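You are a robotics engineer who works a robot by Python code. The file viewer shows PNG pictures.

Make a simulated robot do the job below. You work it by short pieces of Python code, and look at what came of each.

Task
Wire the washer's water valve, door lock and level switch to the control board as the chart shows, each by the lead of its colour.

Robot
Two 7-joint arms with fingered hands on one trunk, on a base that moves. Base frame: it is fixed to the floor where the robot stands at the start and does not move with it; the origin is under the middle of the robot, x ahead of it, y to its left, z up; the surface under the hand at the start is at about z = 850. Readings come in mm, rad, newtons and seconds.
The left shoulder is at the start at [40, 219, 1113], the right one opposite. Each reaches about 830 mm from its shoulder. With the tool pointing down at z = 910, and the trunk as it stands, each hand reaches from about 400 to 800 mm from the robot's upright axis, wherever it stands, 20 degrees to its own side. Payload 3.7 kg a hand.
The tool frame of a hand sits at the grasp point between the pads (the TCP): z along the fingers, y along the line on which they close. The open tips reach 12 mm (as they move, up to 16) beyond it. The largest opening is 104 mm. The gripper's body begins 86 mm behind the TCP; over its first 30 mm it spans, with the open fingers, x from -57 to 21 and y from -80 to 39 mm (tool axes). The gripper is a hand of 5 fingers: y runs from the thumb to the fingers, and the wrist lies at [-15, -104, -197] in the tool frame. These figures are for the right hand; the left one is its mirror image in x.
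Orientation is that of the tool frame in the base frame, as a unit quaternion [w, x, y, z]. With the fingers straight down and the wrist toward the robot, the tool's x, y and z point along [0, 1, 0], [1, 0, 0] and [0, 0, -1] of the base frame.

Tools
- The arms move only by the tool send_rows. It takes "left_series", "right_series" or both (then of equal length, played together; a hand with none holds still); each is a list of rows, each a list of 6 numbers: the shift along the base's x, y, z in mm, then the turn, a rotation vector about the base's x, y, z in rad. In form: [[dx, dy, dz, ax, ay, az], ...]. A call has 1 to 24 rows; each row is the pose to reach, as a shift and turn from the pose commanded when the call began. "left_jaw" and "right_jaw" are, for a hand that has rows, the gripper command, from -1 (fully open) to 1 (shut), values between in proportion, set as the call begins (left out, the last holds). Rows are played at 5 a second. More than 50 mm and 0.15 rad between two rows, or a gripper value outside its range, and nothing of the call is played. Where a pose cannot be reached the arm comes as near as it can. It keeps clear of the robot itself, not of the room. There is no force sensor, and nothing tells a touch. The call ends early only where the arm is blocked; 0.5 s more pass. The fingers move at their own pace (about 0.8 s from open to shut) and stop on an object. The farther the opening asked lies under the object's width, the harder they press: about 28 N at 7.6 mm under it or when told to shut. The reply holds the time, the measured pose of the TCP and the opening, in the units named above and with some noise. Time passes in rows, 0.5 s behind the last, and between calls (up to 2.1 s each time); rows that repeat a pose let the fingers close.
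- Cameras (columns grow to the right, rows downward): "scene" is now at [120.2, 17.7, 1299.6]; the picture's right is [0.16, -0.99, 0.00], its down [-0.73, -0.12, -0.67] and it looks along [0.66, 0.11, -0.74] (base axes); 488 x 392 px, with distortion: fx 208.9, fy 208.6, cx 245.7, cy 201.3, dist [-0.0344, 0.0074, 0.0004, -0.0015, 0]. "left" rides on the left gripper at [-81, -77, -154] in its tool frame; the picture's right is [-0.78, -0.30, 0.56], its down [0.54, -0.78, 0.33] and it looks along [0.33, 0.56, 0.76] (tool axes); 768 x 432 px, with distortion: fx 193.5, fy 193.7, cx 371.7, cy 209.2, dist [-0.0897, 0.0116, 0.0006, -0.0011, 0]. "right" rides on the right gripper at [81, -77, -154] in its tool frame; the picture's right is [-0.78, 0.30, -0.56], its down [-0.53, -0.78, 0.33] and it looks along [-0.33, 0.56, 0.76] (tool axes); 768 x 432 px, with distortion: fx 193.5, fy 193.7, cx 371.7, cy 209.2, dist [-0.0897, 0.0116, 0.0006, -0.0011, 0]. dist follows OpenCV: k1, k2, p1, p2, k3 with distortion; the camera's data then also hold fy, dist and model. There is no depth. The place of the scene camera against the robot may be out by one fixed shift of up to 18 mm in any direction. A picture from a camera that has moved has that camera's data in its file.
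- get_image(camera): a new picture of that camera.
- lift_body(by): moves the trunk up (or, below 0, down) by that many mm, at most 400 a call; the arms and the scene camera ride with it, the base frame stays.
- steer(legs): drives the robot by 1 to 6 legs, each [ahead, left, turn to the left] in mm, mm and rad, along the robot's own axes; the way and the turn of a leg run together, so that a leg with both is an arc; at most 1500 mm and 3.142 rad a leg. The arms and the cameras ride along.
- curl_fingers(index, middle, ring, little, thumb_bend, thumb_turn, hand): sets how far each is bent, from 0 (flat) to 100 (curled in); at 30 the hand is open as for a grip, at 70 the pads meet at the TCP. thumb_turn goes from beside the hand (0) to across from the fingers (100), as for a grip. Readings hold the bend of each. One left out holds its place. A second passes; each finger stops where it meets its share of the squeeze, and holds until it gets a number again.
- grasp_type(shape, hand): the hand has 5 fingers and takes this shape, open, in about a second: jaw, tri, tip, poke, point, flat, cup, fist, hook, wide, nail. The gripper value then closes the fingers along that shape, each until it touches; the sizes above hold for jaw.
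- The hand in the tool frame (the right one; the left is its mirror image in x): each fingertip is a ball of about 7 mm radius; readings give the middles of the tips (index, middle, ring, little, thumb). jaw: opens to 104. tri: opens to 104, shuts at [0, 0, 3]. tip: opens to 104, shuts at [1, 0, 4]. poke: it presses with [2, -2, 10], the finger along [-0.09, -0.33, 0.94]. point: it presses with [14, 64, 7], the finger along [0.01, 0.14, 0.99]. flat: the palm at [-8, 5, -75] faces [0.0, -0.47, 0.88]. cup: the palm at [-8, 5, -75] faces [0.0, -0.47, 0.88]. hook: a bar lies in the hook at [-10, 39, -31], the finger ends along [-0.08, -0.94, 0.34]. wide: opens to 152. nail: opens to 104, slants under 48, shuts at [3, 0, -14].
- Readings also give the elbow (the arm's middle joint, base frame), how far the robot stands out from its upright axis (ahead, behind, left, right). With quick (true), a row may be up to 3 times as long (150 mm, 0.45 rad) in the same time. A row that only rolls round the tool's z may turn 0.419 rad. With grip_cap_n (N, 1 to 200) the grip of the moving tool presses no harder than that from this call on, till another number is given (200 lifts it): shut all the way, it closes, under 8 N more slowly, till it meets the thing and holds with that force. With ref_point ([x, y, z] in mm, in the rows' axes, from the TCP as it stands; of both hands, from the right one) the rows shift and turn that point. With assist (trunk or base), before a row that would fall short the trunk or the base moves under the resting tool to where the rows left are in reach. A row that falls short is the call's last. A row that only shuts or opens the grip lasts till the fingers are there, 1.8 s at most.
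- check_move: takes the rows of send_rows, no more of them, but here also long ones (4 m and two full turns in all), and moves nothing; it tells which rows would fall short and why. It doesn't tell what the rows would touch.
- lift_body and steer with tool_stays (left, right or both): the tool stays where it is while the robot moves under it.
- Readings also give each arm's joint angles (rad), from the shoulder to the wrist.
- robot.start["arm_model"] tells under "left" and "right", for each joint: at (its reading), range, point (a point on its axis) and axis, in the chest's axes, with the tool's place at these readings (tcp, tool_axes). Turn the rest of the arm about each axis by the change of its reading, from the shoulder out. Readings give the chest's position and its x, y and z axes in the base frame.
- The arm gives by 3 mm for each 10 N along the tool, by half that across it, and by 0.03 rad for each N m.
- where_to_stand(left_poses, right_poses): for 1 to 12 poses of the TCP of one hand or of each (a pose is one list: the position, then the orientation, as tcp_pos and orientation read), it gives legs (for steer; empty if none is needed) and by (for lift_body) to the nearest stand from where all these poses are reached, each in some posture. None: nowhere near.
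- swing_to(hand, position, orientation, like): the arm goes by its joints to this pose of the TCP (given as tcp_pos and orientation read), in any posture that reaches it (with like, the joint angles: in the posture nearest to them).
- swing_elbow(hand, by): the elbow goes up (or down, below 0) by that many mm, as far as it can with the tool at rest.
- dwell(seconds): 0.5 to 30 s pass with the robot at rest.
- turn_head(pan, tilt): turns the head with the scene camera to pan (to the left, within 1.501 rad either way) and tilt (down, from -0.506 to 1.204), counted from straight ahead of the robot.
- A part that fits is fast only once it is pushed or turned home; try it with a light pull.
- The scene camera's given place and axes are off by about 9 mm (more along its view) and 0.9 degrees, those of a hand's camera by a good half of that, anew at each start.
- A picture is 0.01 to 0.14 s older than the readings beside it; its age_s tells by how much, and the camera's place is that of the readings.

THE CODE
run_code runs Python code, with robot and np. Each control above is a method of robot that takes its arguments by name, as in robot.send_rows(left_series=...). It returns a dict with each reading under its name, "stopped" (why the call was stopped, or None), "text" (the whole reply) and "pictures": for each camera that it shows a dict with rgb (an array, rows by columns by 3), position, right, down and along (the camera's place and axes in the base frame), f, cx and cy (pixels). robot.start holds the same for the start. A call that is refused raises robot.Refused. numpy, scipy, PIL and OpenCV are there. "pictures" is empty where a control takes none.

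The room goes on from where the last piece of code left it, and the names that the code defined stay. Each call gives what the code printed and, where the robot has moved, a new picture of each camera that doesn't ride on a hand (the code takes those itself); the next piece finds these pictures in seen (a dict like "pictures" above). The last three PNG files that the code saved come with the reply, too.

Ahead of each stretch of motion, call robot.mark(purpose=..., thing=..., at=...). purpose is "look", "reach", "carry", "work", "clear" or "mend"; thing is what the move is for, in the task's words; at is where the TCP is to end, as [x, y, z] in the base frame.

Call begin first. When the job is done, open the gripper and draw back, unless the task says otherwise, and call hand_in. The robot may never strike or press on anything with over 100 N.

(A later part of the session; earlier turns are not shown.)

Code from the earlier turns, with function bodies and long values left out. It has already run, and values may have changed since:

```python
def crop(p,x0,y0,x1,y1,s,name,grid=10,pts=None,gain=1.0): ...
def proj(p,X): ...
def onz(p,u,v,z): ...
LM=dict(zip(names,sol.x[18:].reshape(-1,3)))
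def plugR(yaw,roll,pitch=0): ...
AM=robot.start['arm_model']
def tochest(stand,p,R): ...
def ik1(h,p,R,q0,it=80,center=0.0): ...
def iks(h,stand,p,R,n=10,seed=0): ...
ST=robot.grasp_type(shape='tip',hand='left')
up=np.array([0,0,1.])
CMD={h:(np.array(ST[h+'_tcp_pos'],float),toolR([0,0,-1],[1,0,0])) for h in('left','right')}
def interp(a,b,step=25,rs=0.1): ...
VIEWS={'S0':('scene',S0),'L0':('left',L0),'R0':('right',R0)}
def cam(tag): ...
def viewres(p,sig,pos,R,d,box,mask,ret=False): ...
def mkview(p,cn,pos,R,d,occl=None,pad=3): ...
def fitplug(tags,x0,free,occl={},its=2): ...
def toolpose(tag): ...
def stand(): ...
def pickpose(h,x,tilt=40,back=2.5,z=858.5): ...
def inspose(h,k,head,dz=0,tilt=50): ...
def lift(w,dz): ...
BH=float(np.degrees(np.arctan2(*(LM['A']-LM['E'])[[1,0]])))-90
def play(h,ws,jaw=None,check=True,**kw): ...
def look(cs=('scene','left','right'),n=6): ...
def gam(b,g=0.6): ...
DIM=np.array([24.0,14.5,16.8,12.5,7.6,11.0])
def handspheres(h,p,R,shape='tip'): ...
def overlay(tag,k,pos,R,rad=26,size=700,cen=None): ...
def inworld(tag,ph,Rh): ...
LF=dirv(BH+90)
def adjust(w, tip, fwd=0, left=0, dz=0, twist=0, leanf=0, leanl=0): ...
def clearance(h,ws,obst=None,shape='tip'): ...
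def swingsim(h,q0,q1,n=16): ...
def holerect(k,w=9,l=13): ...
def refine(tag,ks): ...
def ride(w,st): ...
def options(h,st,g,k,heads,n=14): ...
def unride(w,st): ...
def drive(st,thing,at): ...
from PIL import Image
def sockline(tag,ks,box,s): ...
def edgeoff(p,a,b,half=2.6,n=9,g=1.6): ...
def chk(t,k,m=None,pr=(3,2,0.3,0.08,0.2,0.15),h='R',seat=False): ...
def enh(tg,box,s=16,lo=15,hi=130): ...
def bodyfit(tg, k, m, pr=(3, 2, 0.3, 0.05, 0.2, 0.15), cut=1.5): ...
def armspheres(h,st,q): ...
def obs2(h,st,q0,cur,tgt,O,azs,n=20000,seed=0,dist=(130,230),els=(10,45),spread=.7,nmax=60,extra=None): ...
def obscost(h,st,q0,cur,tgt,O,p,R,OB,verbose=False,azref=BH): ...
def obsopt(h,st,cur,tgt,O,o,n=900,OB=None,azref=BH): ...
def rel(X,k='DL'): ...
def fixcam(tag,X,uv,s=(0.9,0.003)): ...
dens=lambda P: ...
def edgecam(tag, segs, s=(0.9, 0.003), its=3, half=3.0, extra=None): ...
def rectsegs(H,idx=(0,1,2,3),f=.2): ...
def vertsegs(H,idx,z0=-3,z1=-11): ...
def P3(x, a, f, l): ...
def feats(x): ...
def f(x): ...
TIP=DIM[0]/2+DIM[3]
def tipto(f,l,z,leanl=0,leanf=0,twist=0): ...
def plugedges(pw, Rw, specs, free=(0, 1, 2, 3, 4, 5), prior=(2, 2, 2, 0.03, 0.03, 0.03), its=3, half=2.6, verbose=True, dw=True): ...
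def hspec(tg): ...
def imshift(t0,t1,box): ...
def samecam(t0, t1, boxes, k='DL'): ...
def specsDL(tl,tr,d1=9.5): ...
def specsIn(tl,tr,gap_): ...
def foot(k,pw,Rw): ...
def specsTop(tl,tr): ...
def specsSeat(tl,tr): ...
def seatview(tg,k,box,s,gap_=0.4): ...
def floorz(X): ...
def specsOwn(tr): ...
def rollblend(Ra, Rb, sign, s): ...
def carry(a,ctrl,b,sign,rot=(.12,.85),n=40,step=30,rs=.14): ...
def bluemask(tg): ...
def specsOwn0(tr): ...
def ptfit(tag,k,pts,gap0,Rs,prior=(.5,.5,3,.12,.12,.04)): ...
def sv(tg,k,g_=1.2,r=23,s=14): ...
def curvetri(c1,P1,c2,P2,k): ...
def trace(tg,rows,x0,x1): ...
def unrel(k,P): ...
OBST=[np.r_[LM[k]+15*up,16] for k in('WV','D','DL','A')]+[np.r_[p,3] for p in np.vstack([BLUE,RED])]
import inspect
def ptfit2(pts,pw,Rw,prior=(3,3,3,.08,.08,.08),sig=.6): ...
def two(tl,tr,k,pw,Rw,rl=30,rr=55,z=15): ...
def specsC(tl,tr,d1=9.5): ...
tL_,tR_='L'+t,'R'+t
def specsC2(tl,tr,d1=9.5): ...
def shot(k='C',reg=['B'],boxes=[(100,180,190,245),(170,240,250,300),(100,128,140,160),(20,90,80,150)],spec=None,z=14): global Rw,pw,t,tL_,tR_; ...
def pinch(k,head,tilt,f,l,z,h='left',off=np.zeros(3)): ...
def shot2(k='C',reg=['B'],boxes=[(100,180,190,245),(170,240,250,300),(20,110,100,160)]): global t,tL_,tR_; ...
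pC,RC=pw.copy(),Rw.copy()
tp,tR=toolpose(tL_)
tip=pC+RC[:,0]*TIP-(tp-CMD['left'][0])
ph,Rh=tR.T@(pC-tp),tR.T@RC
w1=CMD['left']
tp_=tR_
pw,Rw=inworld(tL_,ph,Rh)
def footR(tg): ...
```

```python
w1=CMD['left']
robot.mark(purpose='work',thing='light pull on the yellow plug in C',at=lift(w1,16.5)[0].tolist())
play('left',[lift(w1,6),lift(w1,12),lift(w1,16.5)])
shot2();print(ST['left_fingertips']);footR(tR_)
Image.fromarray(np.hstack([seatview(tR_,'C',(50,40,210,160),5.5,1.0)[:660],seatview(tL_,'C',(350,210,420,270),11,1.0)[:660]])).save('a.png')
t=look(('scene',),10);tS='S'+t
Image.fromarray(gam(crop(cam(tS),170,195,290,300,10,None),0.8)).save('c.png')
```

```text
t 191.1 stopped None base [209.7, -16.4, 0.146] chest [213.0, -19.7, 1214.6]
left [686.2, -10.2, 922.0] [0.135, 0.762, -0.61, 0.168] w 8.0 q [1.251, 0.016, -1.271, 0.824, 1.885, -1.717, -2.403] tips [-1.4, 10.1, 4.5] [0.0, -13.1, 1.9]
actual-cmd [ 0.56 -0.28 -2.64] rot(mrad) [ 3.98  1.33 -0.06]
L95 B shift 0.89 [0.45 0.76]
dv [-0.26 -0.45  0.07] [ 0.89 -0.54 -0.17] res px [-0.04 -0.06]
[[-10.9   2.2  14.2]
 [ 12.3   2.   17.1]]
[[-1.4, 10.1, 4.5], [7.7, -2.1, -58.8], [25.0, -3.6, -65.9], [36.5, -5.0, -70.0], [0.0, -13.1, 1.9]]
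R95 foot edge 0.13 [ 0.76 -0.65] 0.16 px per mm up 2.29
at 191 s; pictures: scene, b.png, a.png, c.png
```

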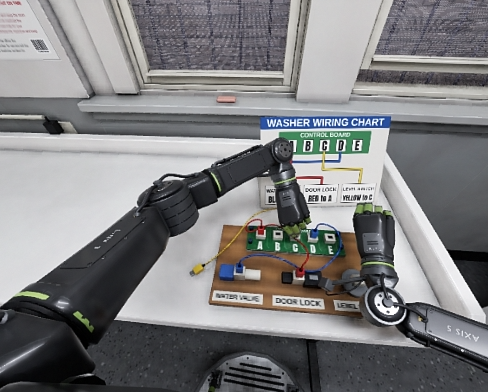

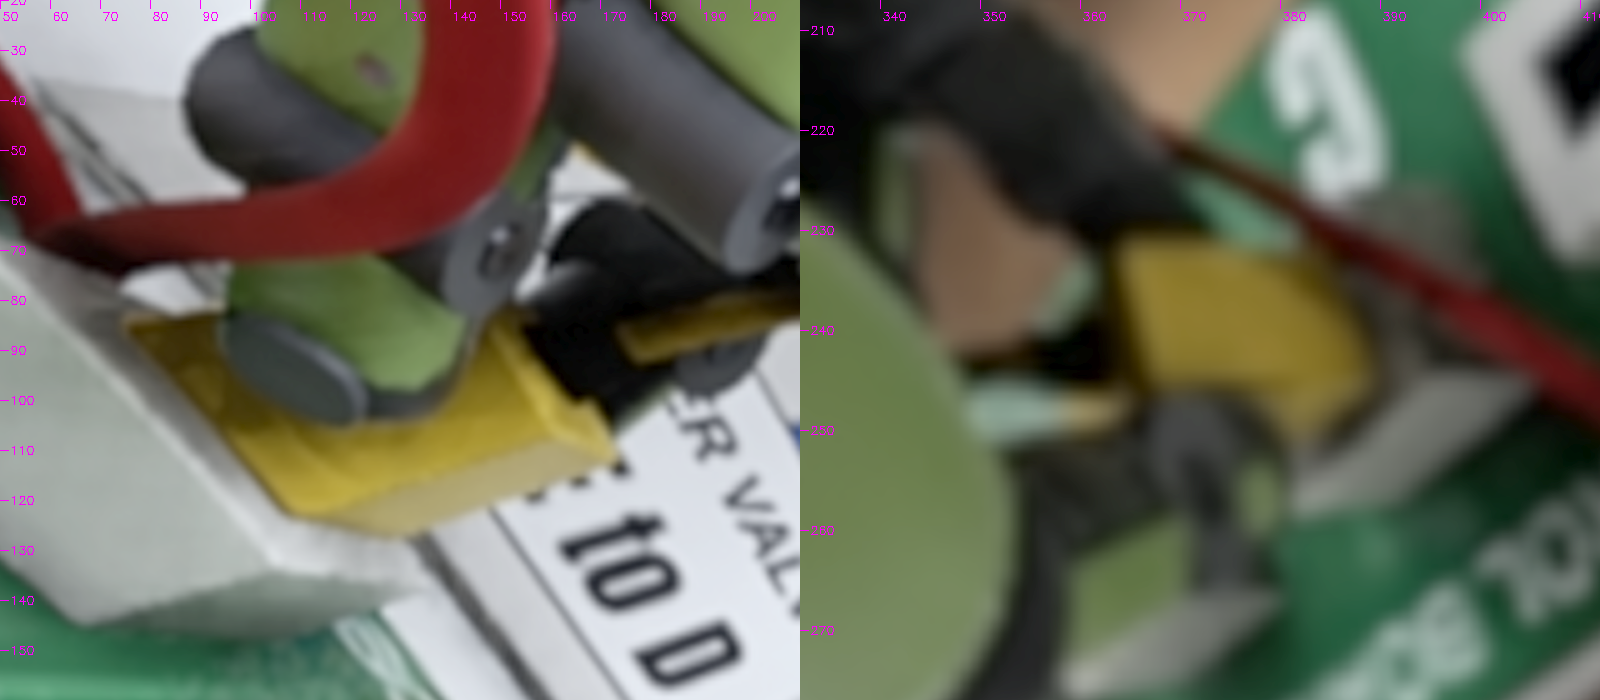

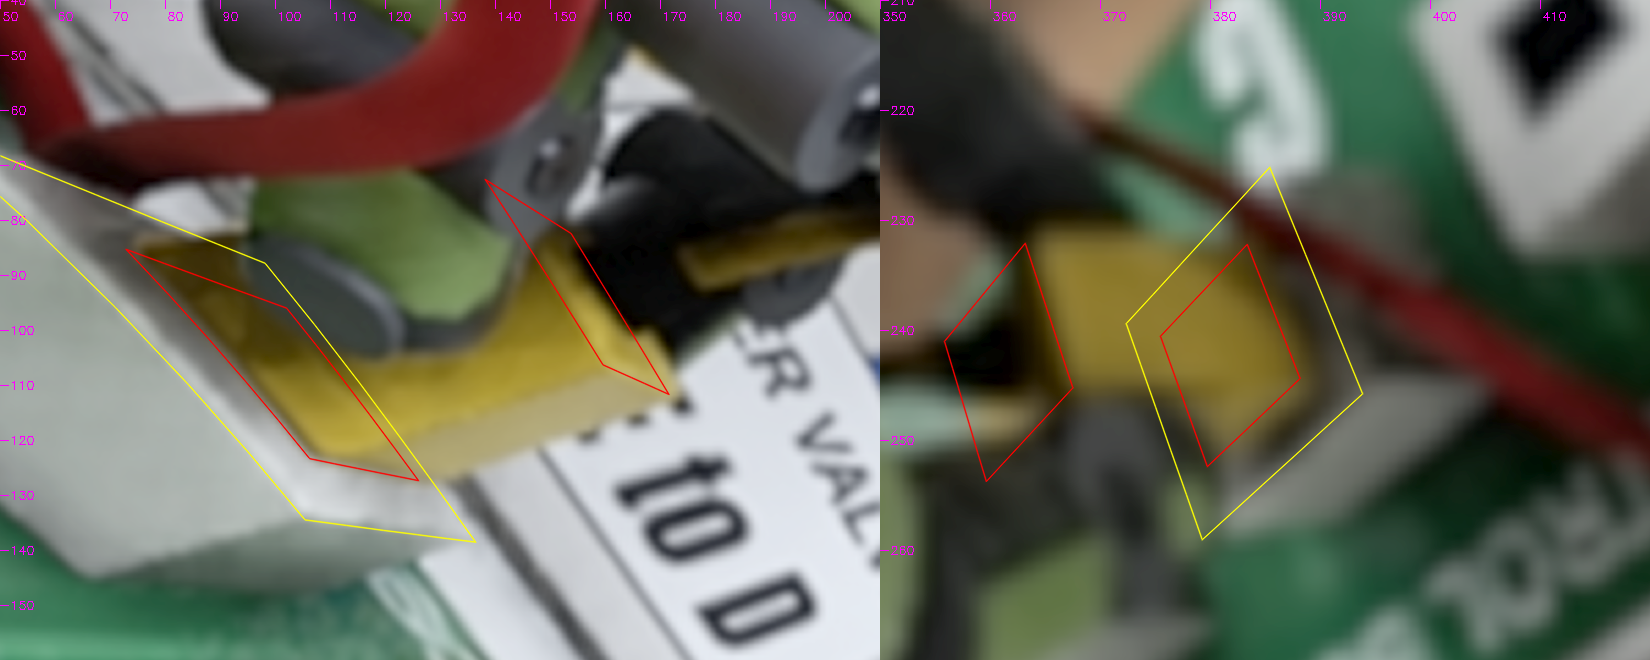

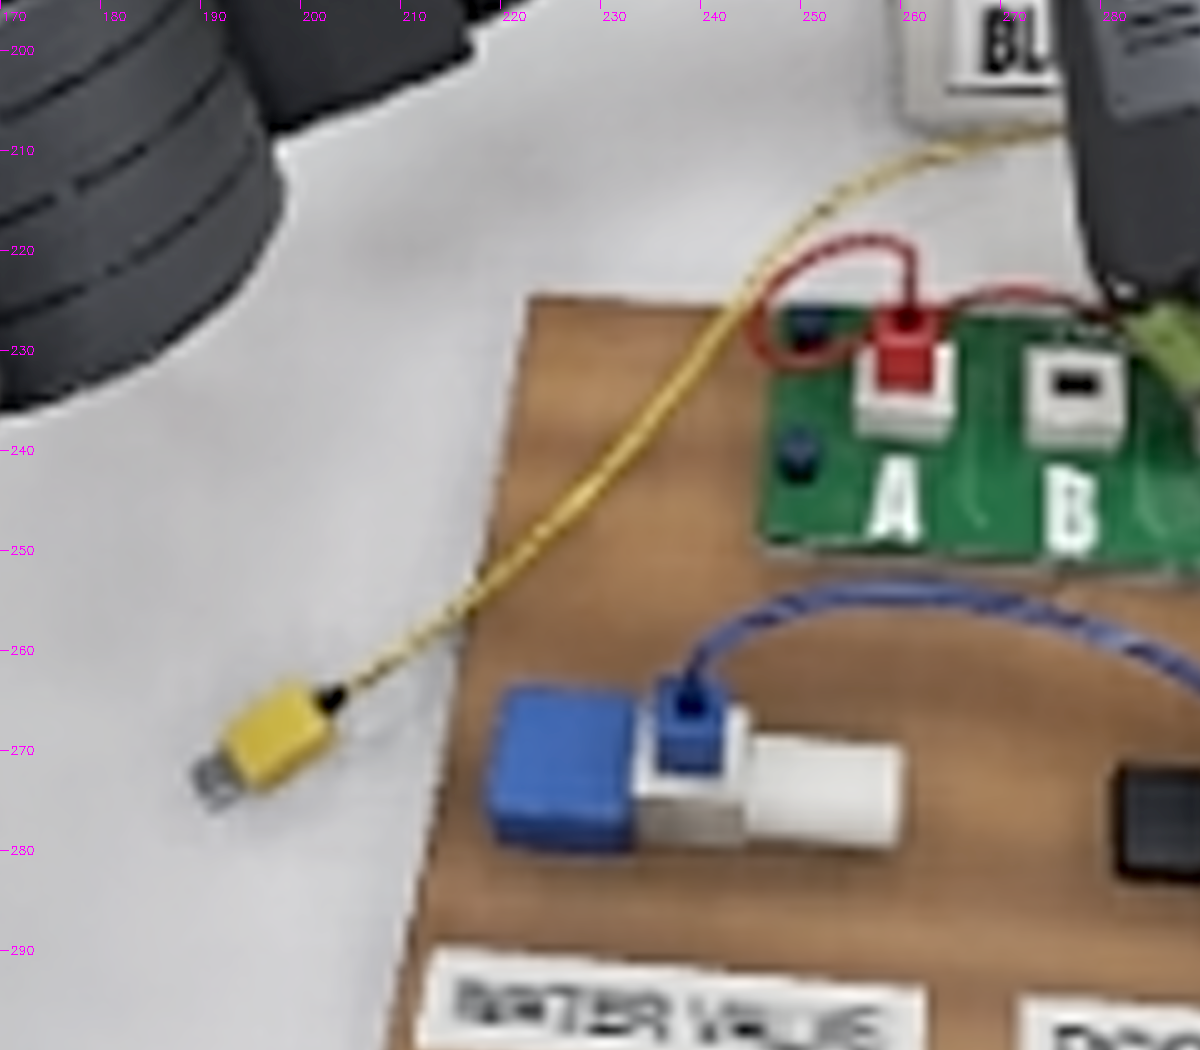

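```python
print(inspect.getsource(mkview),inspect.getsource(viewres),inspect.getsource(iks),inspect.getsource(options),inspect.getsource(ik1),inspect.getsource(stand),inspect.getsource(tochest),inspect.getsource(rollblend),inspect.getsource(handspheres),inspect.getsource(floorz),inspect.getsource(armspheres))
for k in('B','E'):print(k,proj(cam(tS),LM[k]))
refine(tS,['B'])
c=cam(tS);a=onz(c,203.2,265,858);b=onz(c,190.8,273.8,858);print(a,b,np.degrees(np.arctan2(*(b-a)[[1,0]])))
print([np.round(onz(c,*uv,866)) for uv in[(223,224.5),(209,298)]])
Image.fromarray(gam(crop(c,183,256,213,284,30,None,grid=5),0.9)).save('a.png')
```

```text
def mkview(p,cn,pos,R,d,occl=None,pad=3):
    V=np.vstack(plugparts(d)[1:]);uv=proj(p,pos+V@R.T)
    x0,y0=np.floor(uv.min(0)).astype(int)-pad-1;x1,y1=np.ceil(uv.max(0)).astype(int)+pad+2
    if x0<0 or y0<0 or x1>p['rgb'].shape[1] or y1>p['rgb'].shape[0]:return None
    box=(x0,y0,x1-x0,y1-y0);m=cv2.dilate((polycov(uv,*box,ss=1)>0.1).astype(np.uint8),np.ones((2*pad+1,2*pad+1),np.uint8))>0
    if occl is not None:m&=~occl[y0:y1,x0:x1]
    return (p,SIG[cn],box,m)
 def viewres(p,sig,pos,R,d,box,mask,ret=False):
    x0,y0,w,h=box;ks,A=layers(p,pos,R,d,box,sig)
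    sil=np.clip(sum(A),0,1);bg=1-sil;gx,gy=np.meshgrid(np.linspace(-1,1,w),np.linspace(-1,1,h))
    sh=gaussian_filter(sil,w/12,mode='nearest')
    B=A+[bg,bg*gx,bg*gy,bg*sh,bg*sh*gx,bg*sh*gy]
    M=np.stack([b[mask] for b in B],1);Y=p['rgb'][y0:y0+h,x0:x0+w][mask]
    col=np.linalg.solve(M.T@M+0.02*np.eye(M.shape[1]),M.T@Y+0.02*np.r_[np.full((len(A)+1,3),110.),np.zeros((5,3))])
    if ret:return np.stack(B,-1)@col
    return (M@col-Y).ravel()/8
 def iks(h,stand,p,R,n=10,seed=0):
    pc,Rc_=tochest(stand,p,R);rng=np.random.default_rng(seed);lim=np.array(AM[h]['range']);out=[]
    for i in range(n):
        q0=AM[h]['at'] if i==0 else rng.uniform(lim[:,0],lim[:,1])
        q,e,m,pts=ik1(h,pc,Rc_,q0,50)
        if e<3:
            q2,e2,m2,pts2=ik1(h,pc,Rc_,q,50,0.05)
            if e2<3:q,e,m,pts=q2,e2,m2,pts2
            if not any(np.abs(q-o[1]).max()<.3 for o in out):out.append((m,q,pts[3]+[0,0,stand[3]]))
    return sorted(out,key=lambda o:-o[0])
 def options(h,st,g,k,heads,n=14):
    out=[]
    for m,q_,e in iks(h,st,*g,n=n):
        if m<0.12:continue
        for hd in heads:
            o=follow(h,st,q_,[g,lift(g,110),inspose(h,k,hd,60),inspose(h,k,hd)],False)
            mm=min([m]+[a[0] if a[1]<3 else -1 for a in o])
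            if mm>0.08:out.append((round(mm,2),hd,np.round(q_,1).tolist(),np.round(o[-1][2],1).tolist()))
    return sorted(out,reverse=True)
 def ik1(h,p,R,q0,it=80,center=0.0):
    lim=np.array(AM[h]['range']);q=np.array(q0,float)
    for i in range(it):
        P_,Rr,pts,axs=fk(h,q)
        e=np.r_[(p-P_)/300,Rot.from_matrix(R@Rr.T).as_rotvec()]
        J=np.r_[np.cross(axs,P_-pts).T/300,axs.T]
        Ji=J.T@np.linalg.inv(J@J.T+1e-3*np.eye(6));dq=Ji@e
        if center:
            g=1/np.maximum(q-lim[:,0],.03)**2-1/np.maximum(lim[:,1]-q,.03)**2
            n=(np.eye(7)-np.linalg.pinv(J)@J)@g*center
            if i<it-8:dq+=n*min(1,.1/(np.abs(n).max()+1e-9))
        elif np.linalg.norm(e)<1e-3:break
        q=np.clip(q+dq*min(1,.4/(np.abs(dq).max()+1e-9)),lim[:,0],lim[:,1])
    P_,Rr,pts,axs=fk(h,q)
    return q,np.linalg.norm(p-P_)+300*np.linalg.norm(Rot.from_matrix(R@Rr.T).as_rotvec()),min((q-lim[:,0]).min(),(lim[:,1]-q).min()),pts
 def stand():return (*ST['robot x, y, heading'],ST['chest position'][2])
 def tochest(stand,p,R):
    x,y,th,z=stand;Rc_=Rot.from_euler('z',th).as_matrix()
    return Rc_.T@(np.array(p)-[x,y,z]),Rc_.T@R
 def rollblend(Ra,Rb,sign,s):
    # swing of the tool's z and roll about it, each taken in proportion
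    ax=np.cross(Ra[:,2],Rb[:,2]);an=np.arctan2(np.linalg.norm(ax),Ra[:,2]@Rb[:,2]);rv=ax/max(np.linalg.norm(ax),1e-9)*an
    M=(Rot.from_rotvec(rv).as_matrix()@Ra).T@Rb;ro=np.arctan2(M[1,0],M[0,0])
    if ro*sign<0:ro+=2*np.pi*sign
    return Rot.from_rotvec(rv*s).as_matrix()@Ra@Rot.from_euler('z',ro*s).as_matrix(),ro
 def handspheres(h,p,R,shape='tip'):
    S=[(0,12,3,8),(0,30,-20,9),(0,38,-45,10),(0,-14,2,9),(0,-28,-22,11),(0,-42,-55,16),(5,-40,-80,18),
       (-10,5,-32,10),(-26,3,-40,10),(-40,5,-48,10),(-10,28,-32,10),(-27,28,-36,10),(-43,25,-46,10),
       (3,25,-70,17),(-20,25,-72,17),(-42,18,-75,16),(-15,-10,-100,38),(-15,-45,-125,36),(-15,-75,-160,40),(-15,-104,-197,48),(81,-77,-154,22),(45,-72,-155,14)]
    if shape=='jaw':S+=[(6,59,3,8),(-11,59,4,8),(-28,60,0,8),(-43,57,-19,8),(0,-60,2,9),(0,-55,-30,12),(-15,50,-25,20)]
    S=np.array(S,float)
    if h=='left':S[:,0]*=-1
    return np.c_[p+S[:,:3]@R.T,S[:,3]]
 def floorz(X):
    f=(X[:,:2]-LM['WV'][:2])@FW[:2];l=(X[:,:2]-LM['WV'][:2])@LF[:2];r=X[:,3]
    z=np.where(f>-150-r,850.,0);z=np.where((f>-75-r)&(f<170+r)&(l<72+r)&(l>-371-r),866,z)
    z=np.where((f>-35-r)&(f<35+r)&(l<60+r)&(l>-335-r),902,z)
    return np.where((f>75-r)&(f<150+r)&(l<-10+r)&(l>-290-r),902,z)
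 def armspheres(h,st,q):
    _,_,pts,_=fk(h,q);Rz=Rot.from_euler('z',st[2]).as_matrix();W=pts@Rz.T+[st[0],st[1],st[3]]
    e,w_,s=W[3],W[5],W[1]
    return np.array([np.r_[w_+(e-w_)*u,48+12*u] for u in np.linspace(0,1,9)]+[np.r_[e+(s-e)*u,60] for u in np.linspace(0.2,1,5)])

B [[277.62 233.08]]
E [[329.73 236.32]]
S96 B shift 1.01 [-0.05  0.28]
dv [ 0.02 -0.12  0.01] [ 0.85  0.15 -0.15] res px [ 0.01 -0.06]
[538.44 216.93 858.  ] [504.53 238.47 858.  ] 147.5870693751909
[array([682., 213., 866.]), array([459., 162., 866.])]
at 191 s; pictures: a.png
```

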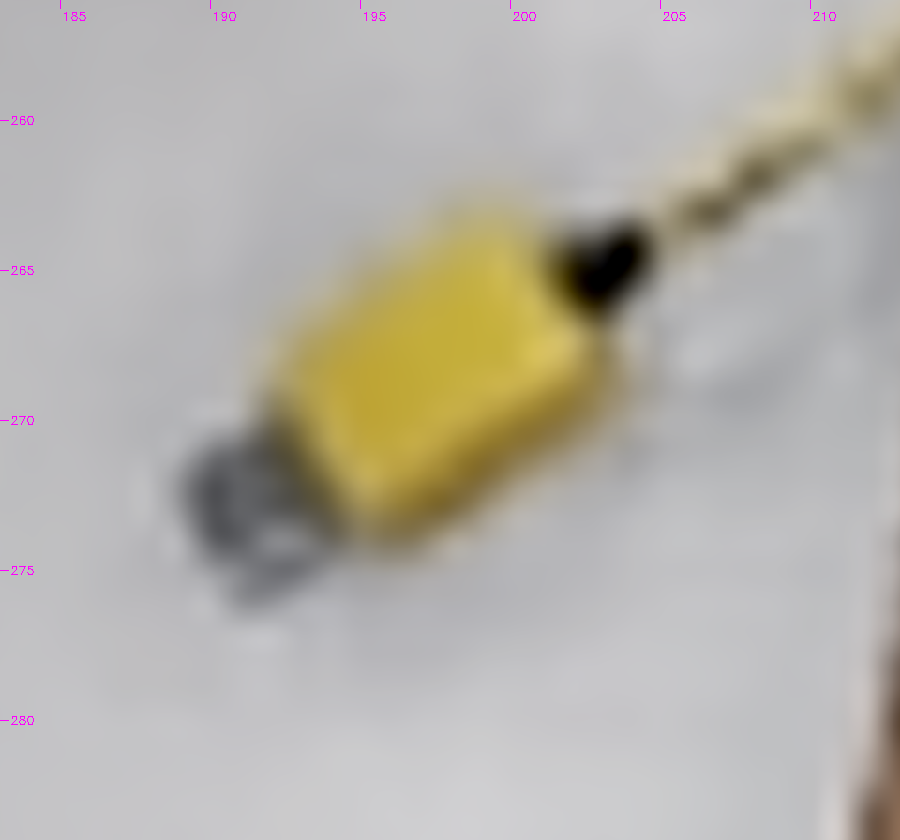

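```python
res={}
for roll,z in((0,858.3),(np.pi/2,857.2)):
    x0=np.r_[523,226.5,z,np.radians(147),roll,0,DIM]
    x,r,vs=fitplug([tS],x0,[0,1,3]);print(np.round(x[:3],1),np.degrees(x[3:6]).round(1),round(r,2))
    res[roll]=x
    x2,r,vs=fitplug([tS],x,[0,1,3,4,5]);print('   free',np.round(x2[:3],1),np.degrees(x2[3:6]).round(1),round(r,2))
ims=[overlay(tS,None,x[:3],plugR(*x[3:6]),rad=14,size=600,cen=x[:3])[:598] for x in res.values()]
Image.fromarray(np.hstack(ims)).save('a.png')
for tg in('L93','L95'):print(proj(cam(tg),res[0][:3]),(res[0][:3]-cam(tg)['position'])@cam(tg)['along'])
Image.fromarray(gam(np.clip(VIEWS['L95'][1]['rgb'],0,255))).save('b.png')
```

```text
[523.7 225.9 858.3] [147.   0.   0.] 11.61
   free [524.2 226.  858.3] [144.9 -11.7   2. ] 11.25
[524.1 226.3 857.2] [147.  90.   0.] 10.62
   free [524.4 226.1 857.2] [145.5  83.3   2.5] 10.43
[[ 571.81 -100.52]] 111.92379302509319
[[569.71 -87.42]] 115.42547908799425
at 191 s; pictures: a.png, b.png
```

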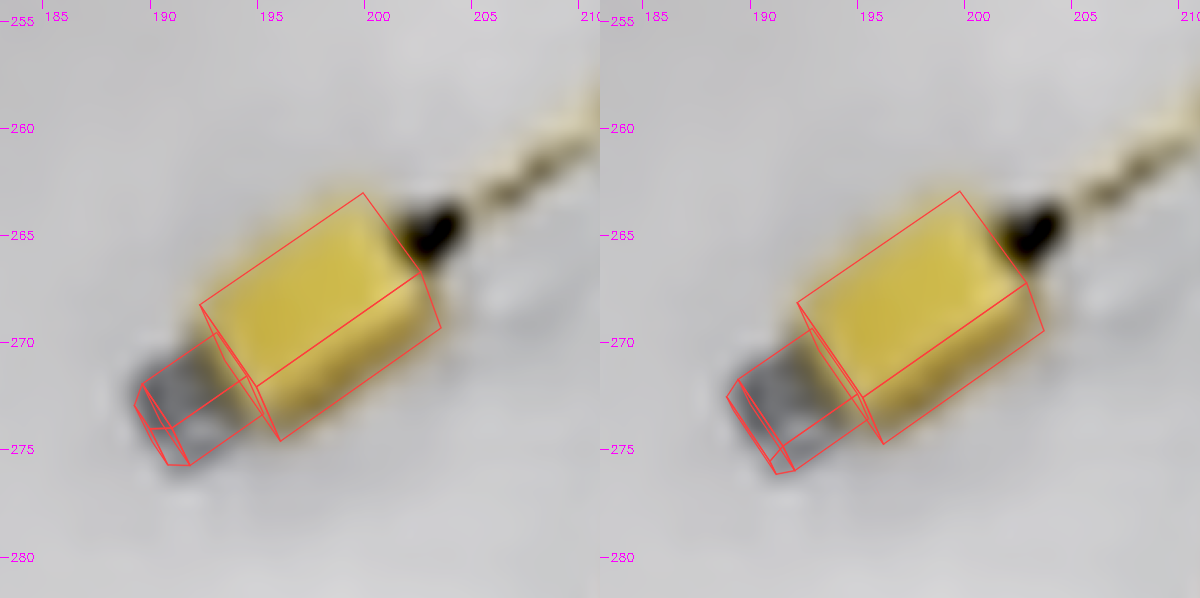

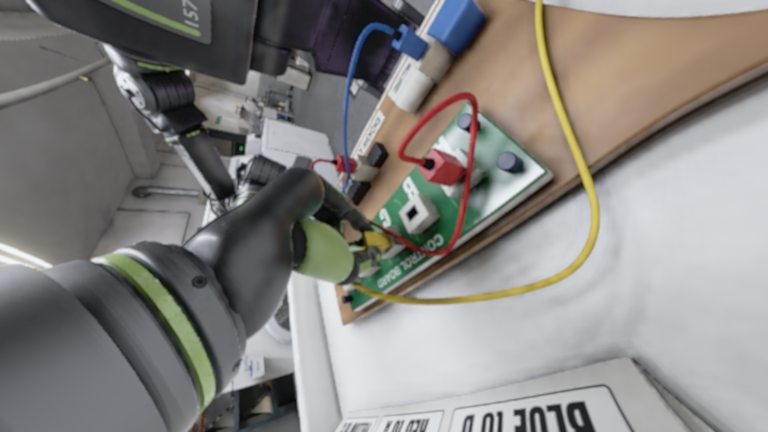

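```python
y2=res[np.pi/2].copy();st=stand();print(st)
for h in('right','left'):
    for tilt in(40,30):
        g=pickpose(h,y2,tilt,z=857.7)
        print(h,tilt,np.round(g[0]),clearance(h,[g]),[(round(m,2),np.round(q,1).tolist()) for m,q,e in iks(h,st,*g,n=16)])
g=pickpose('right',y2,40,z=857.7)
for o in options('right',st,g,'LS',[0,90,-90]):print(o)
for hd in(0,90,-90):
    for tl in(50,20):
        print(hd,tl,[(round(m,2),np.round(q,1).tolist()) for m,q,e in iks('right',st,*inspose('right','LS',hd,0,tl),n=16)])
print(ST['right_joint angles'],ST['left_joint angles']);print(np.round(AM['right']['range'],2).tolist())
```

```text
(209.7, -16.4, 0.146, 1214.6)
right 40 [529. 224. 859.] [(-17, -6)] [(np.float64(0.57), [0.9, 0.2, -1.4, 1.5, 1.2, -0.7, 0.5]), (np.float64(0.49), [1.1, 0.2, -1.7, 1.5, -1.7, 0.4, -2.5]), (np.float64(0.3), [1.5, -0.0, -2.3, 1.5, -2.1, -0.0, -1.7])]
right 30 [529. 225. 860.] [(-11, -1)] [(np.float64(0.54), [1.2, 0.1, -1.7, 1.6, -2.1, 0.6, -2.2]), (np.float64(0.08), [1.7, -0.2, -2.5, 1.6, -0.8, -0.2, -2.8])]
left 40 [528. 222. 859.] [(-45, 36)] [(np.float64(0.34), [1.4, 0.4, -2.0, 1.2, -0.8, 1.7, 1.7])]
left 30 [528. 223. 860.] [(-35, 36)] [(np.float64(0.45), [1.4, 0.6, -1.9, 1.3, -0.9, 1.6, 1.7]), (np.float64(0.39), [1.3, 0.6, -1.8, 1.3, 2.1, -1.6, -1.4])]
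(np.float64(0.12), -90, [1.5, -0.0, -2.3, 1.5, -2.1, -0.0, -1.7], [1.7, 0.3, -2.4, 2.3, -2.3, 1.9, -1.4])
(np.float64(0.12), -90, [1.1, 0.2, -1.7, 1.5, -1.7, 0.4, -2.5], [1.7, 0.3, -2.4, 2.3, -2.3, 1.9, -1.4])
(np.float64(0.1), -90, [0.9, 0.2, -1.4, 1.5, 1.2, -0.7, 0.5], [1.8, 0.2, -2.5, 2.3, 0.9, -1.8, 1.8])
0 50 [(np.float64(0.16), [0.5, 1.5, -1.2, 2.3, 0.4, -0.1, -0.4]), (np.float64(0.16), [-0.5, 1.0, 0.1, 2.3, -1.9, 0.7, 1.6]), (np.float64(0.16), [-0.5, 1.0, 0.1, 2.3, 1.3, -0.6, -1.5]), (np.float64(0.1), [1.8, -0.2, 2.5, 2.3, 2.2, 1.9, -1.1])]
0 20 [(np.float64(0.33), [0.5, 1.3, -0.8, 2.2, -1.5, 0.9, 2.0]), (np.float64(0.33), [0.4, 1.3, -0.7, 2.2, 1.6, -0.9, -1.1]), (np.float64(0.32), [-0.8, 2.1, 0.2, 2.2, -0.5, 0.2, 1.3]), (np.float64(0.16), [-0.8, 2.3, 0.1, 2.2, -2.6, -0.2, -2.8])]
90 50 [(np.float64(0.37), [1.4, 1.0, -1.8, 1.4, -0.7, 1.6, -0.1]), (np.float64(0.13), [1.7, -0.2, 2.3, 1.4, 1.0, 1.9, -1.4]), (np.float64(0.12), [1.7, -0.2, 2.3, 1.4, -2.1, -1.9, 1.7]), (np.float64(0.03), [0.8, 0.9, -1.0, 1.4, 2.1, -1.9, -3.0])]
90 20 [(np.float64(0.41), [1.6, 0.9, -1.9, 1.6, -1.0, 1.6, 0.5]), (np.float64(0.33), [1.4, 0.9, -1.7, 1.6, 2.1, -1.7, -2.6]), (np.float64(0.0), [2.0, -0.4, 2.6, 1.6, 0.8, 1.4, -0.9])]
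-90 50 [(np.float64(0.24), [-0.1, -0.0, -0.5, 2.3, -1.0, -1.6, -0.3]), (np.float64(0.18), [-0.2, -0.2, -0.4, 2.3, 2.1, 1.4, 2.8]), (np.float64(0.08), [1.8, 0.2, -2.5, 2.3, -2.2, 1.8, -1.3])]
-90 20 [(np.float64(0.06), [1.4, 0.9, -1.8, 2.5, 0.5, -1.7, 1.4]), (np.float64(0.06), [1.6, 0.9, -2.1, 2.5, -2.6, 1.6, -1.6])]
[0.614, 0.976, -1.344, 2.208, -1.0, -1.335, 1.25] [1.251, 0.016, -1.271, 0.824, 1.885, -1.717, -2.403]
[[-1.15, 2.97], [-0.4, 2.57], [-2.57, 2.57], [0.03, 2.51], [-2.86, 2.86], [-2.01, 2.01], [-3.0, 3.0]]
at 191 s; pictures: none, as the robot has not moved
```

```python
def runq(h,st,q,ws,c=0.02):
    mm=9;ee=0;Q=[]
    for w in ws:
        q,e,m,pts=ik1(h,*tochest(st,*w),q,14,c);mm=min(mm,m);ee=max(ee,e);Q.append(q)
    return mm,ee,np.array(Q)
tilt=32
g=pickpose('right',y2,tilt,z=857.7)
for s_ in[st,(160,-27,.146,1214),(120,-35,.146,1214),(170,30,.146,1214),(200,-16,.0,1214),(209.7,-16.4,.146,1290),(160,-27,.146,1270)]:
    q0,e,m,_=ik1('right',*tochest(s_,*g),[0.9,0.2,-1.4,1.5,1.2,-0.7,0.5],60,.03)
    for hd in(0,90):
        hL=inspose('right','LS',hd,20,90-tilt);out=[]
        for sg in(1,-1):
            ws=carry(g,[g[0]+[0,0,330],[600,30,1290],hL[0]+[0,0,260]],hL,sg,rot=(.1,.8))
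            mm,ee,Q=runq('right',s_,q0,ws);m2,e2,Q2=runq('right',s_,Q[-1],interp(hL,inspose('right','LS',hd,0,20)))
            if ee<5:out.append((sg,len(ws),round(mm,2),np.round(Q[-1],1).tolist(),round(m2,2),np.round(Q2[-1],1).tolist()))
        print(s_,'pick',round(m,2),np.round(q0,1),'head',hd,out)
```

```text
(209.7, -16.4, 0.146, 1214.6) pick 0.54 [ 0.9  0.1 -1.4  1.6  1.  -0.8  0.6] head 0 []
(209.7, -16.4, 0.146, 1214.6) pick 0.54 [ 0.9  0.1 -1.4  1.6  1.  -0.8  0.6] head 90 []
(160, -27, 0.146, 1214) pick 0.49 [ 1.   0.1 -1.4  1.4  1.2 -0.8  0.4] head 0 [(-1, 29, np.float64(0.04), [0.5, 1.4, -1.1, 2.3, 0.4, -0.1, -0.5], np.float64(0.26), [1.0, 1.2, -1.3, 2.0, 1.7, -0.8, -1.2])]
(160, -27, 0.146, 1214) pick 0.49 [ 1.   0.1 -1.4  1.4  1.2 -0.8  0.4] head 90 []
(120, -35, 0.146, 1214) pick 0.42 [ 1.   0.  -1.4  1.1  1.4 -0.8  0.2] head 0 [(-1, 29, np.float64(0.18), [0.7, 1.3, -1.2, 2.1, 1.0, -0.1, -1.1], np.float64(0.38), [0.9, 1.1, -1.1, 1.9, 1.7, -0.9, -1.2])]
(120, -35, 0.146, 1214) pick 0.42 [ 1.   0.  -1.4  1.1  1.4 -0.8  0.2] head 90 []
(170, 30, 0.146, 1214) pick 0.67 [ 0.9  0.3 -1.3  1.6  1.2 -0.8  0.5] head 0 [(-1, 29, np.float64(0.0), [2.0, 1.7, -2.6, 2.2, 2.8, -0.1, -2.9], np.float64(0.31), [1.0, 1.4, -1.3, 2.0, 1.9, -0.8, -1.4])]
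(170, 30, 0.146, 1214) pick 0.67 [ 0.9  0.3 -1.3  1.6  1.2 -0.8  0.5] head 90 []
(200, -16, 0.0, 1214) pick 0.38 [ 0.9 -0.  -1.5  1.4  1.2 -0.8  0.5] head 0 [(-1, 29, np.float64(0.01), [0.7, 1.4, -1.2, 2.3, 0.9, -0.1, -1.0], np.float64(0.24), [1.0, 1.1, -1.2, 2.0, 1.7, -0.9, -1.2])]
(200, -16, 0.0, 1214) pick 0.38 [ 0.9 -0.  -1.5  1.4  1.2 -0.8  0.5] head 90 []
(209.7, -16.4, 0.146, 1290) pick 0.5 [ 0.8  0.1 -1.4  1.4  1.  -0.7  0.4] head 0 []
(209.7, -16.4, 0.146, 1290) pick 0.5 [ 0.8  0.1 -1.4  1.4  1.  -0.7  0.4] head 90 [(1, 39, np.float64(0.0), [1.3, 0.9, -1.9, 1.2, 2.6, -1.6, 2.8], np.float64(0.0), [1.8, 0.5, -2.6, 1.5, 2.7, -1.2, 3.0])]
(160, -27, 0.146, 1270) pick 0.45 [ 0.9  0.  -1.4  1.2  1.2 -0.7  0.3] head 0 [(-1, 29, np.float64(0.05), [0.2, 1.3, -0.9, 2.1, 0.1, -0.1, -0.4], np.float64(0.35), [1.2, 1.2, -1.7, 1.9, 1.8, -0.6, -1.3])]
(160, -27, 0.146, 1270) pick 0.45 [ 0.9  0.  -1.4  1.2  1.2 -0.7  0.3] head 90 []
at 191 s; pictures: none, as the robot has not moved
```

```python
for s_ in[(110,-31,.146,1214),(90,-34,.146,1214),(110,10,.146,1214),(110,-31,.146,1180),(130,-28,.05,1214)]:
    q0,e,m,_=ik1('right',*tochest(s_,*g),[0.9,0.2,-1.4,1.5,1.2,-0.7,0.5],60,.03)
    hL=inspose('right','LS',0,20,90-tilt)
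    ws=carry(g,[g[0]+[0,0,330],[620,30,1290],hL[0]+[0,0,220]],hL,-1,rot=(.1,.85))
    mm,ee,Q=runq('right',s_,q0,ws);m2,e2,Q2=runq('right',s_,Q[-1],interp(hL,inspose('right','LS',0,0,20)))
    print(s_,'pick',round(m,2),np.round(q0,1),len(ws),round(mm,2),round(ee),np.round(Q[-1],1).tolist(),round(m2,2),np.round(Q2[-1],1).tolist(),'maxstep',np.abs(np.diff(Q,axis=0)).max().round(2))
c=cam(tS)
for z in(890,895,900):print(z,[np.round(onz(c,*uv,z)[:2]).tolist() for uv in[(220,263.5),(233,264),(233,276),(218.7,275.5)]])
print('foot',[np.round(onz(c,*uv,866)[:2]).tolist() for uv in[(219.7,279.5),(233,280)]])
OB=np.array(OBST,float);S=handspheres('right',*g)
for s in S:
    d=np.linalg.norm(OB[:,:3]-s[:3],axis=1)-OB[:,3]-s[3];print(np.round(s),round(d.min()),np.round(OB[d.argmin()]),round(s[2]-s[3]-floorz(s[None])[0]))
```

```text
(110, -31, 0.146, 1214) pick 0.42 [ 1.   0.  -1.3  1.1  1.4 -0.8  0.2] 28 0.25 0 [0.7, 1.3, -1.1, 2.1, 1.2, -0.2, -1.3] 0.42 [0.9, 1.1, -1.0, 1.8, 1.7, -1.0, -1.3] maxstep 0.13
(90, -34, 0.146, 1214) pick 0.38 [ 1.  -0.  -1.3  1.   1.5 -0.8  0.1] 28 0.32 0 [0.7, 1.3, -1.1, 2.0, 1.4, -0.2, -1.4] 0.49 [0.9, 1.0, -1.0, 1.7, 1.7, -1.0, -1.3] maxstep 0.13
(110, 10, 0.146, 1214) pick 0.55 [ 1.   0.2 -1.3  1.3  1.4 -0.8  0.2] 28 0.28 0 [0.3, 1.4, -0.7, 2.1, 2.0, -0.2, -2.1] 0.47 [0.7, 1.1, -0.8, 1.8, 1.7, -1.1, -1.4] maxstep 0.2
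(110, -31, 0.146, 1180) pick 0.45 [ 1.1  0.  -1.4  1.2  1.4 -0.8  0.3] 28 0.24 0 [0.7, 1.4, -1.1, 2.2, 1.3, -0.2, -1.3] 0.37 [0.9, 1.1, -1.0, 1.8, 1.7, -1.1, -1.2] maxstep 0.13
(130, -28, 0.05, 1214) pick 0.33 [ 1.  -0.1 -1.4  1.1  1.4 -0.8  0.2] 28 0.25 0 [0.7, 1.2, -1.2, 2.1, 1.3, -0.2, -1.4] 0.42 [0.9, 1.0, -1.1, 1.8, 1.7, -1.0, -1.2] maxstep 0.13
890 [[543.0, 164.0], [552.0, 130.0], [521.0, 119.0], [511.0, 155.0]]
895 [[541.0, 163.0], [550.0, 129.0], [519.0, 118.0], [510.0, 154.0]]
900 [[539.0, 161.0], [548.0, 128.0], [517.0, 117.0], [508.0, 152.0]]
foot [[511.0, 154.0], [520.0, 120.0]]
[534. 236. 857.   8.] 117 [536. 108. 917.  16.] -1
[554. 244. 877.   9.] 118 [536. 108. 917.  16.] 18
[570. 243. 898.  10.] 115 [536. 108. 917.  16.] 38
[520. 213. 858.   9.] 97 [536. 108. 917.  16.] -1
[523. 195. 878.  11.] 69 [536. 108. 917.  16.] 17
[530. 174. 906.  16.] 35 [536. 108. 917.  16.] -12
[539. 170. 930.  18.] 30 [536. 108. 917.  16.] 10
[553. 215. 882.  10.] 88 [536. 108. 917.  16.] 22
[567. 204. 880.  10.] 81 [536. 108. 917.  16.] 20
[581. 196. 879.  10.] 80 [536. 108. 917.  16.] 3
[565. 234. 882.  10.] 109 [536. 108. 917.  16.] 22
[579. 225. 876.  10.] 106 [536. 108. 917.  16.] 16
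[594. 212. 876.  10.] 100 [536. 108. 917.  16.] 16
[571. 227. 921.  17.] 91 [536. 108. 917.  16.] 54
[589. 216. 910.  17.] 87 [536. 108. 917.  16.] 43
[602. 199. 901.  16.] 74 [653. 123. 920.   3.] 19
[579. 180. 937.  38.] 33 [536. 108. 917.  16.] -3
[571. 144. 958.  36.] 12 [541. 102. 950.   3.] 20
[570. 109. 987.  40.] -3 [550.  84. 963.   3.] 45
[ 570.   74. 1019.   48.] 5 [560.  63. 965.   3.] 69
[ 498.  153. 1033.   22.] 82 [541. 102. 950.   3.] 109
[ 526.  140. 1015.   14.] 60 [541. 102. 950.   3.] 99
at 191 s; pictures: none, as the robot has not moved
```

```python
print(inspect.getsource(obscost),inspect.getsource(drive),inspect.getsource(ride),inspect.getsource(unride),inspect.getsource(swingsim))
st2=(209.7-110*np.cos(.146),-16.4-110*np.sin(.146),.146,1214)
hL=inspose('right','LS',0,12,90-tilt);hL2=inspose('right','LS',0,6,20)
qa=ik1('right',*tochest(st2,*hL),[0.7,1.3,-1.1,2.1,1.3,-0.2,-1.3],40,.02)[0];qb=ik1('right',*tochest(st2,*hL2),qa,40,.02)[0]
O=np.vstack([handspheres('right',*hL),handspheres('right',*hL2),armspheres('right',st2,qa),armspheres('right',st2,qb)])
OBST=list(OBST)+[[*(LM['C']+15*up),16]]
cur=(np.array([570,120,1090.]),CMD['left'][1])
q0,e,m,_=ik1('left',*tochest(st2,*cur),ST['left_joint angles'],60,.02);print(np.round(q0,2),e,m)
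c_=obs2('left',st2,q0,cur,LM['LS']+5*up,O,[(BH+60,BH+125)],n=12000,dist=(140,260),els=(12,45),spread=.6,nmax=40)
for o in c_[:12]:print(round(o[0],2),np.round(o[1]),'az',round(o[3]-BH),'el',round(o[4]),'d',round(o[5]),'ang',round(o[6],2),'m',round(o[7],2),np.round(o[8],1),np.round(o[9]),round(o[10]))
```

```text
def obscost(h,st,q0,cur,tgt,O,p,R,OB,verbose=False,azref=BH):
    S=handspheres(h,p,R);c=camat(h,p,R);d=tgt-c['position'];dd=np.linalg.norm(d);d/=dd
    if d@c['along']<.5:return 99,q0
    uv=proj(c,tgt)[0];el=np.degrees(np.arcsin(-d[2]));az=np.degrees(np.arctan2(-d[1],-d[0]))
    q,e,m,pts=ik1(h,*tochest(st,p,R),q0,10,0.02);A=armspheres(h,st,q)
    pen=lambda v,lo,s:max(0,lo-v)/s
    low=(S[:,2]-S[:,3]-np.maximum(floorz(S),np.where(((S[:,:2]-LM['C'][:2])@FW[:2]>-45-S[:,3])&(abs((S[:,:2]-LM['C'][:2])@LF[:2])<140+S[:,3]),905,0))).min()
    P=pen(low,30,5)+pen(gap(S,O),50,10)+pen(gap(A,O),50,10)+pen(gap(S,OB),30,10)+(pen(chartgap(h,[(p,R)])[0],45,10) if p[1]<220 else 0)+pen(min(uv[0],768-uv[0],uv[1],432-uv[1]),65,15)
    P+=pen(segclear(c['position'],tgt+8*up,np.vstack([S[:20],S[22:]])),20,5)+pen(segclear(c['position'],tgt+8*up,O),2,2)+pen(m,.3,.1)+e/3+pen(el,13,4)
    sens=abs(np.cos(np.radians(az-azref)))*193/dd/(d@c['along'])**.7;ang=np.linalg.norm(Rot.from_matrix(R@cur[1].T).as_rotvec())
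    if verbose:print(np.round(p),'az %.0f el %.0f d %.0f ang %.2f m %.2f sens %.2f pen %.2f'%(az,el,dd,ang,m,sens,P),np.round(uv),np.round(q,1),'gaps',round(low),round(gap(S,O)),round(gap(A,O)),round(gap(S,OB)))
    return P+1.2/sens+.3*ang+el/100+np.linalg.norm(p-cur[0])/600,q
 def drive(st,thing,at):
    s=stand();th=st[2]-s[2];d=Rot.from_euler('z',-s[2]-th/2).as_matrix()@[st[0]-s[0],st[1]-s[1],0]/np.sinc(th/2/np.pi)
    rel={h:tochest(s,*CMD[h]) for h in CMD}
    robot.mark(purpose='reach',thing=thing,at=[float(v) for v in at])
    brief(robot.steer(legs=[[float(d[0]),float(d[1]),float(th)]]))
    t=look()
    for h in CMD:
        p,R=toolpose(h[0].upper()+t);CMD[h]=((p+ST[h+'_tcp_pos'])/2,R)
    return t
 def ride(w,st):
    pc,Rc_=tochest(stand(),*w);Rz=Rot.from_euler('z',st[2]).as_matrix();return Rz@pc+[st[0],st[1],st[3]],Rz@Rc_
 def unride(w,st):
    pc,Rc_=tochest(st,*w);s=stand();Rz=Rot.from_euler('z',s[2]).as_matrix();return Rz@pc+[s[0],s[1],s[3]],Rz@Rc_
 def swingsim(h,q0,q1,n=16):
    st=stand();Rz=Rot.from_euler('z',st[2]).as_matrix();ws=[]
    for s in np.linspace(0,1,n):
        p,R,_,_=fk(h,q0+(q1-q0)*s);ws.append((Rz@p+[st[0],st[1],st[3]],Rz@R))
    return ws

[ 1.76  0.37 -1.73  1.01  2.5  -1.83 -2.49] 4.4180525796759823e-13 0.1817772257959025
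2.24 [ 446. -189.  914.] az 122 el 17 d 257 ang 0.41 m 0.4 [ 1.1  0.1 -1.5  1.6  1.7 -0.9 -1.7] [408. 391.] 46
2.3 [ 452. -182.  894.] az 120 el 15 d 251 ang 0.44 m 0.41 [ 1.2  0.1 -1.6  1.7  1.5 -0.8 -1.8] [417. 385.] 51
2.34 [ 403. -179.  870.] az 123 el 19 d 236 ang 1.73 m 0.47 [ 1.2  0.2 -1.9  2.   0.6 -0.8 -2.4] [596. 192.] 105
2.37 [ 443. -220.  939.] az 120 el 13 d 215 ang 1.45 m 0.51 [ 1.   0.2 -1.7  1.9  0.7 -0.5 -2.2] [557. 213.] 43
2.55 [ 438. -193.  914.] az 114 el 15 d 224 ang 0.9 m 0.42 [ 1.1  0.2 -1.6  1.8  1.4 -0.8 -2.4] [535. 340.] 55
at 191 s; pictures: none, as the robot has not moved
```

```python
c_=obs2('left',st2,q0,cur,LM['LS']+5*up,O,[(BH+55,BH+120)],n=40000,seed=3,dist=(170,300),els=(15,42),spread=.7,nmax=60)
for o in c_[:25]:print(round(o[0],2),np.round(o[1]),'az',round(o[3]-BH),'el',round(o[4]),'d',round(o[5]),'ang',round(o[6],2),'m',round(o[7],2),np.round(o[8],1),np.round(o[9]),round(o[10]))
outs=[]
hi=[o for o in c_ if o[1][2]>960][:4]+c_[:1]
for o in hi:outs.append(obsopt('left',st2,cur,LM['LS']+5*up,O,o,n=600,azref=BH+90))
```

```text
2.3 [ 416. -204.  955.] az 119 el 17 d 232 ang 1.19 m 0.46 [ 1.1  0.2 -1.6  1.9  1.3 -0.6 -2.4] [596. 265.] 59
2.58 [ 442. -170. 1051.] az 119 el 19 d 280 ang 0.96 m 0.44 [ 0.8  0.3 -1.1  1.9  1.9 -0.8 -2.2] [561. 356.] 53
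2.8 [ 437. -148.  884.] az 117 el 15 d 275 ang 0.51 m 0.41 [ 1.2  0.1 -1.7  1.8  1.4 -0.9 -1.8] [427. 388.] 80
2.82 [ 437. -156.  897.] az 118 el 18 d 272 ang 0.67 m 0.43 [ 1.2  0.1 -1.7  1.8  1.3 -0.9 -1.8] [464. 363.] 74
2.83 [ 437. -145.  893.] az 119 el 19 d 280 ang 0.57 m 0.48 [ 1.3  0.1 -1.7  1.8  1.3 -0.9 -1.7] [437. 375.] 79
2.88 [ 436. -163. 1072.] az 117 el 17 d 260 ang 1.71 m 0.33 [ 0.8  0.4 -1.4  2.1  0.8 -0.1 -2.3] [577.  90.] 78
2.88 [ 442. -186.  949.] az 115 el 15 d 248 ang 0.9 m 0.44 [ 1.1  0.2 -1.5  1.9  1.4 -0.7 -2.2] [522. 311.] 41
2.94 [ 445. -167.  932.] az 119 el 20 d 278 ang 0.59 m 0.49 [ 1.3  0.2 -1.7  1.9  1.4 -0.8 -1.7] [456. 342.] 56
3.03 [ 425. -133.  892.] az 116 el 17 d 290 ang 0.46 m 0.46 [ 1.3  0.2 -1.7  1.8  1.5 -0.9 -1.8] [427. 393.] 92
3.07 [ 433. -154.  934.] az 119 el 17 d 296 ang 0.55 m 0.49 [ 1.2  0.2 -1.6  1.9  1.4 -0.7 -1.7] [446. 352.] 70
3.23 [ 551. -127. 1063.] az 117 el 16 d 259 ang 1.41 m 0.47 [ 0.6  0.3 -1.   1.9  1.1 -0.3 -1.7] [520. 190.] 35
3.45 [ 396. -175. 1001.] az 117 el 18 d 268 ang 2.08 m 0.28 [ 0.8  0.4 -1.6  2.1  0.1 -0.2 -2.4] [501.  62.] 87
3.59 [ 474. -148. 1010.] az 116 el 17 d 295 ang 0.9 m 0.4 [ 0.8  0.3 -1.1  1.7  2.  -0.8 -2. ] [449. 340.] 35
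3.84 [ 471. -134.  895.] az 114 el 15 d 283 ang 0.81 m 0.52 [ 1.3  0.2 -1.8  1.9  1.  -0.8 -1.7] [428. 324.] 65
3.91 [ 456. -154.  944.] az 117 el 17 d 289 ang 1.36 m 0.41 [ 1.1  0.3 -1.7  2.1  0.4 -0.8 -1.7] [473. 232.] 50
4.33 [ 555.  -65. 1085.] az 116 el 17 d 300 ang 1.99 m 0.25 [ 0.9  0.3 -1.6  2.1 -0.7 -1.2 -1. ] [332.  71.] 66
[ 415. -211.  988.] az 135 el 13 d 240 ang 0.96 m 0.61 sens 1.08 pen 0.00 [598. 362.] [ 0.9  0.2 -1.3  1.9  1.6 -0.7 -2.4] gaps 89 52 159 107
[ 434. -202. 1047.] az 135 el 13 d 223 ang 1.62 m 0.55 sens 1.19 pen 0.02 [642. 144.] [ 0.9  0.3 -1.6  2.   0.3  0.  -1.7] gaps 85 50 186 92
[ 459. -174. 1072.] az 136 el 13 d 245 ang 1.36 m 0.59 sens 1.07 pen 0.00 [638. 287.] [ 1.2  0.4 -1.7  1.9  0.7  0.3 -1.2] gaps 91 56 193 108
[ 400. -224.  969.] az 135 el 13 d 209 ang 1.82 m 0.62 sens 1.26 pen 0.00 [624. 100.] [ 1.   0.2 -1.8  1.9 -0.  -0.1 -1.8] gaps 80 54 178 81
[ 420. -226.  894.] az 136 el 13 d 201 ang 1.12 m 0.47 sens 1.30 pen 0.00 [620. 328.] [ 1.1  0.1 -1.7  1.8  1.2 -0.7 -2.3] gaps 80 52 118 77
at 191 s; pictures: none, as the robot has not moved
```

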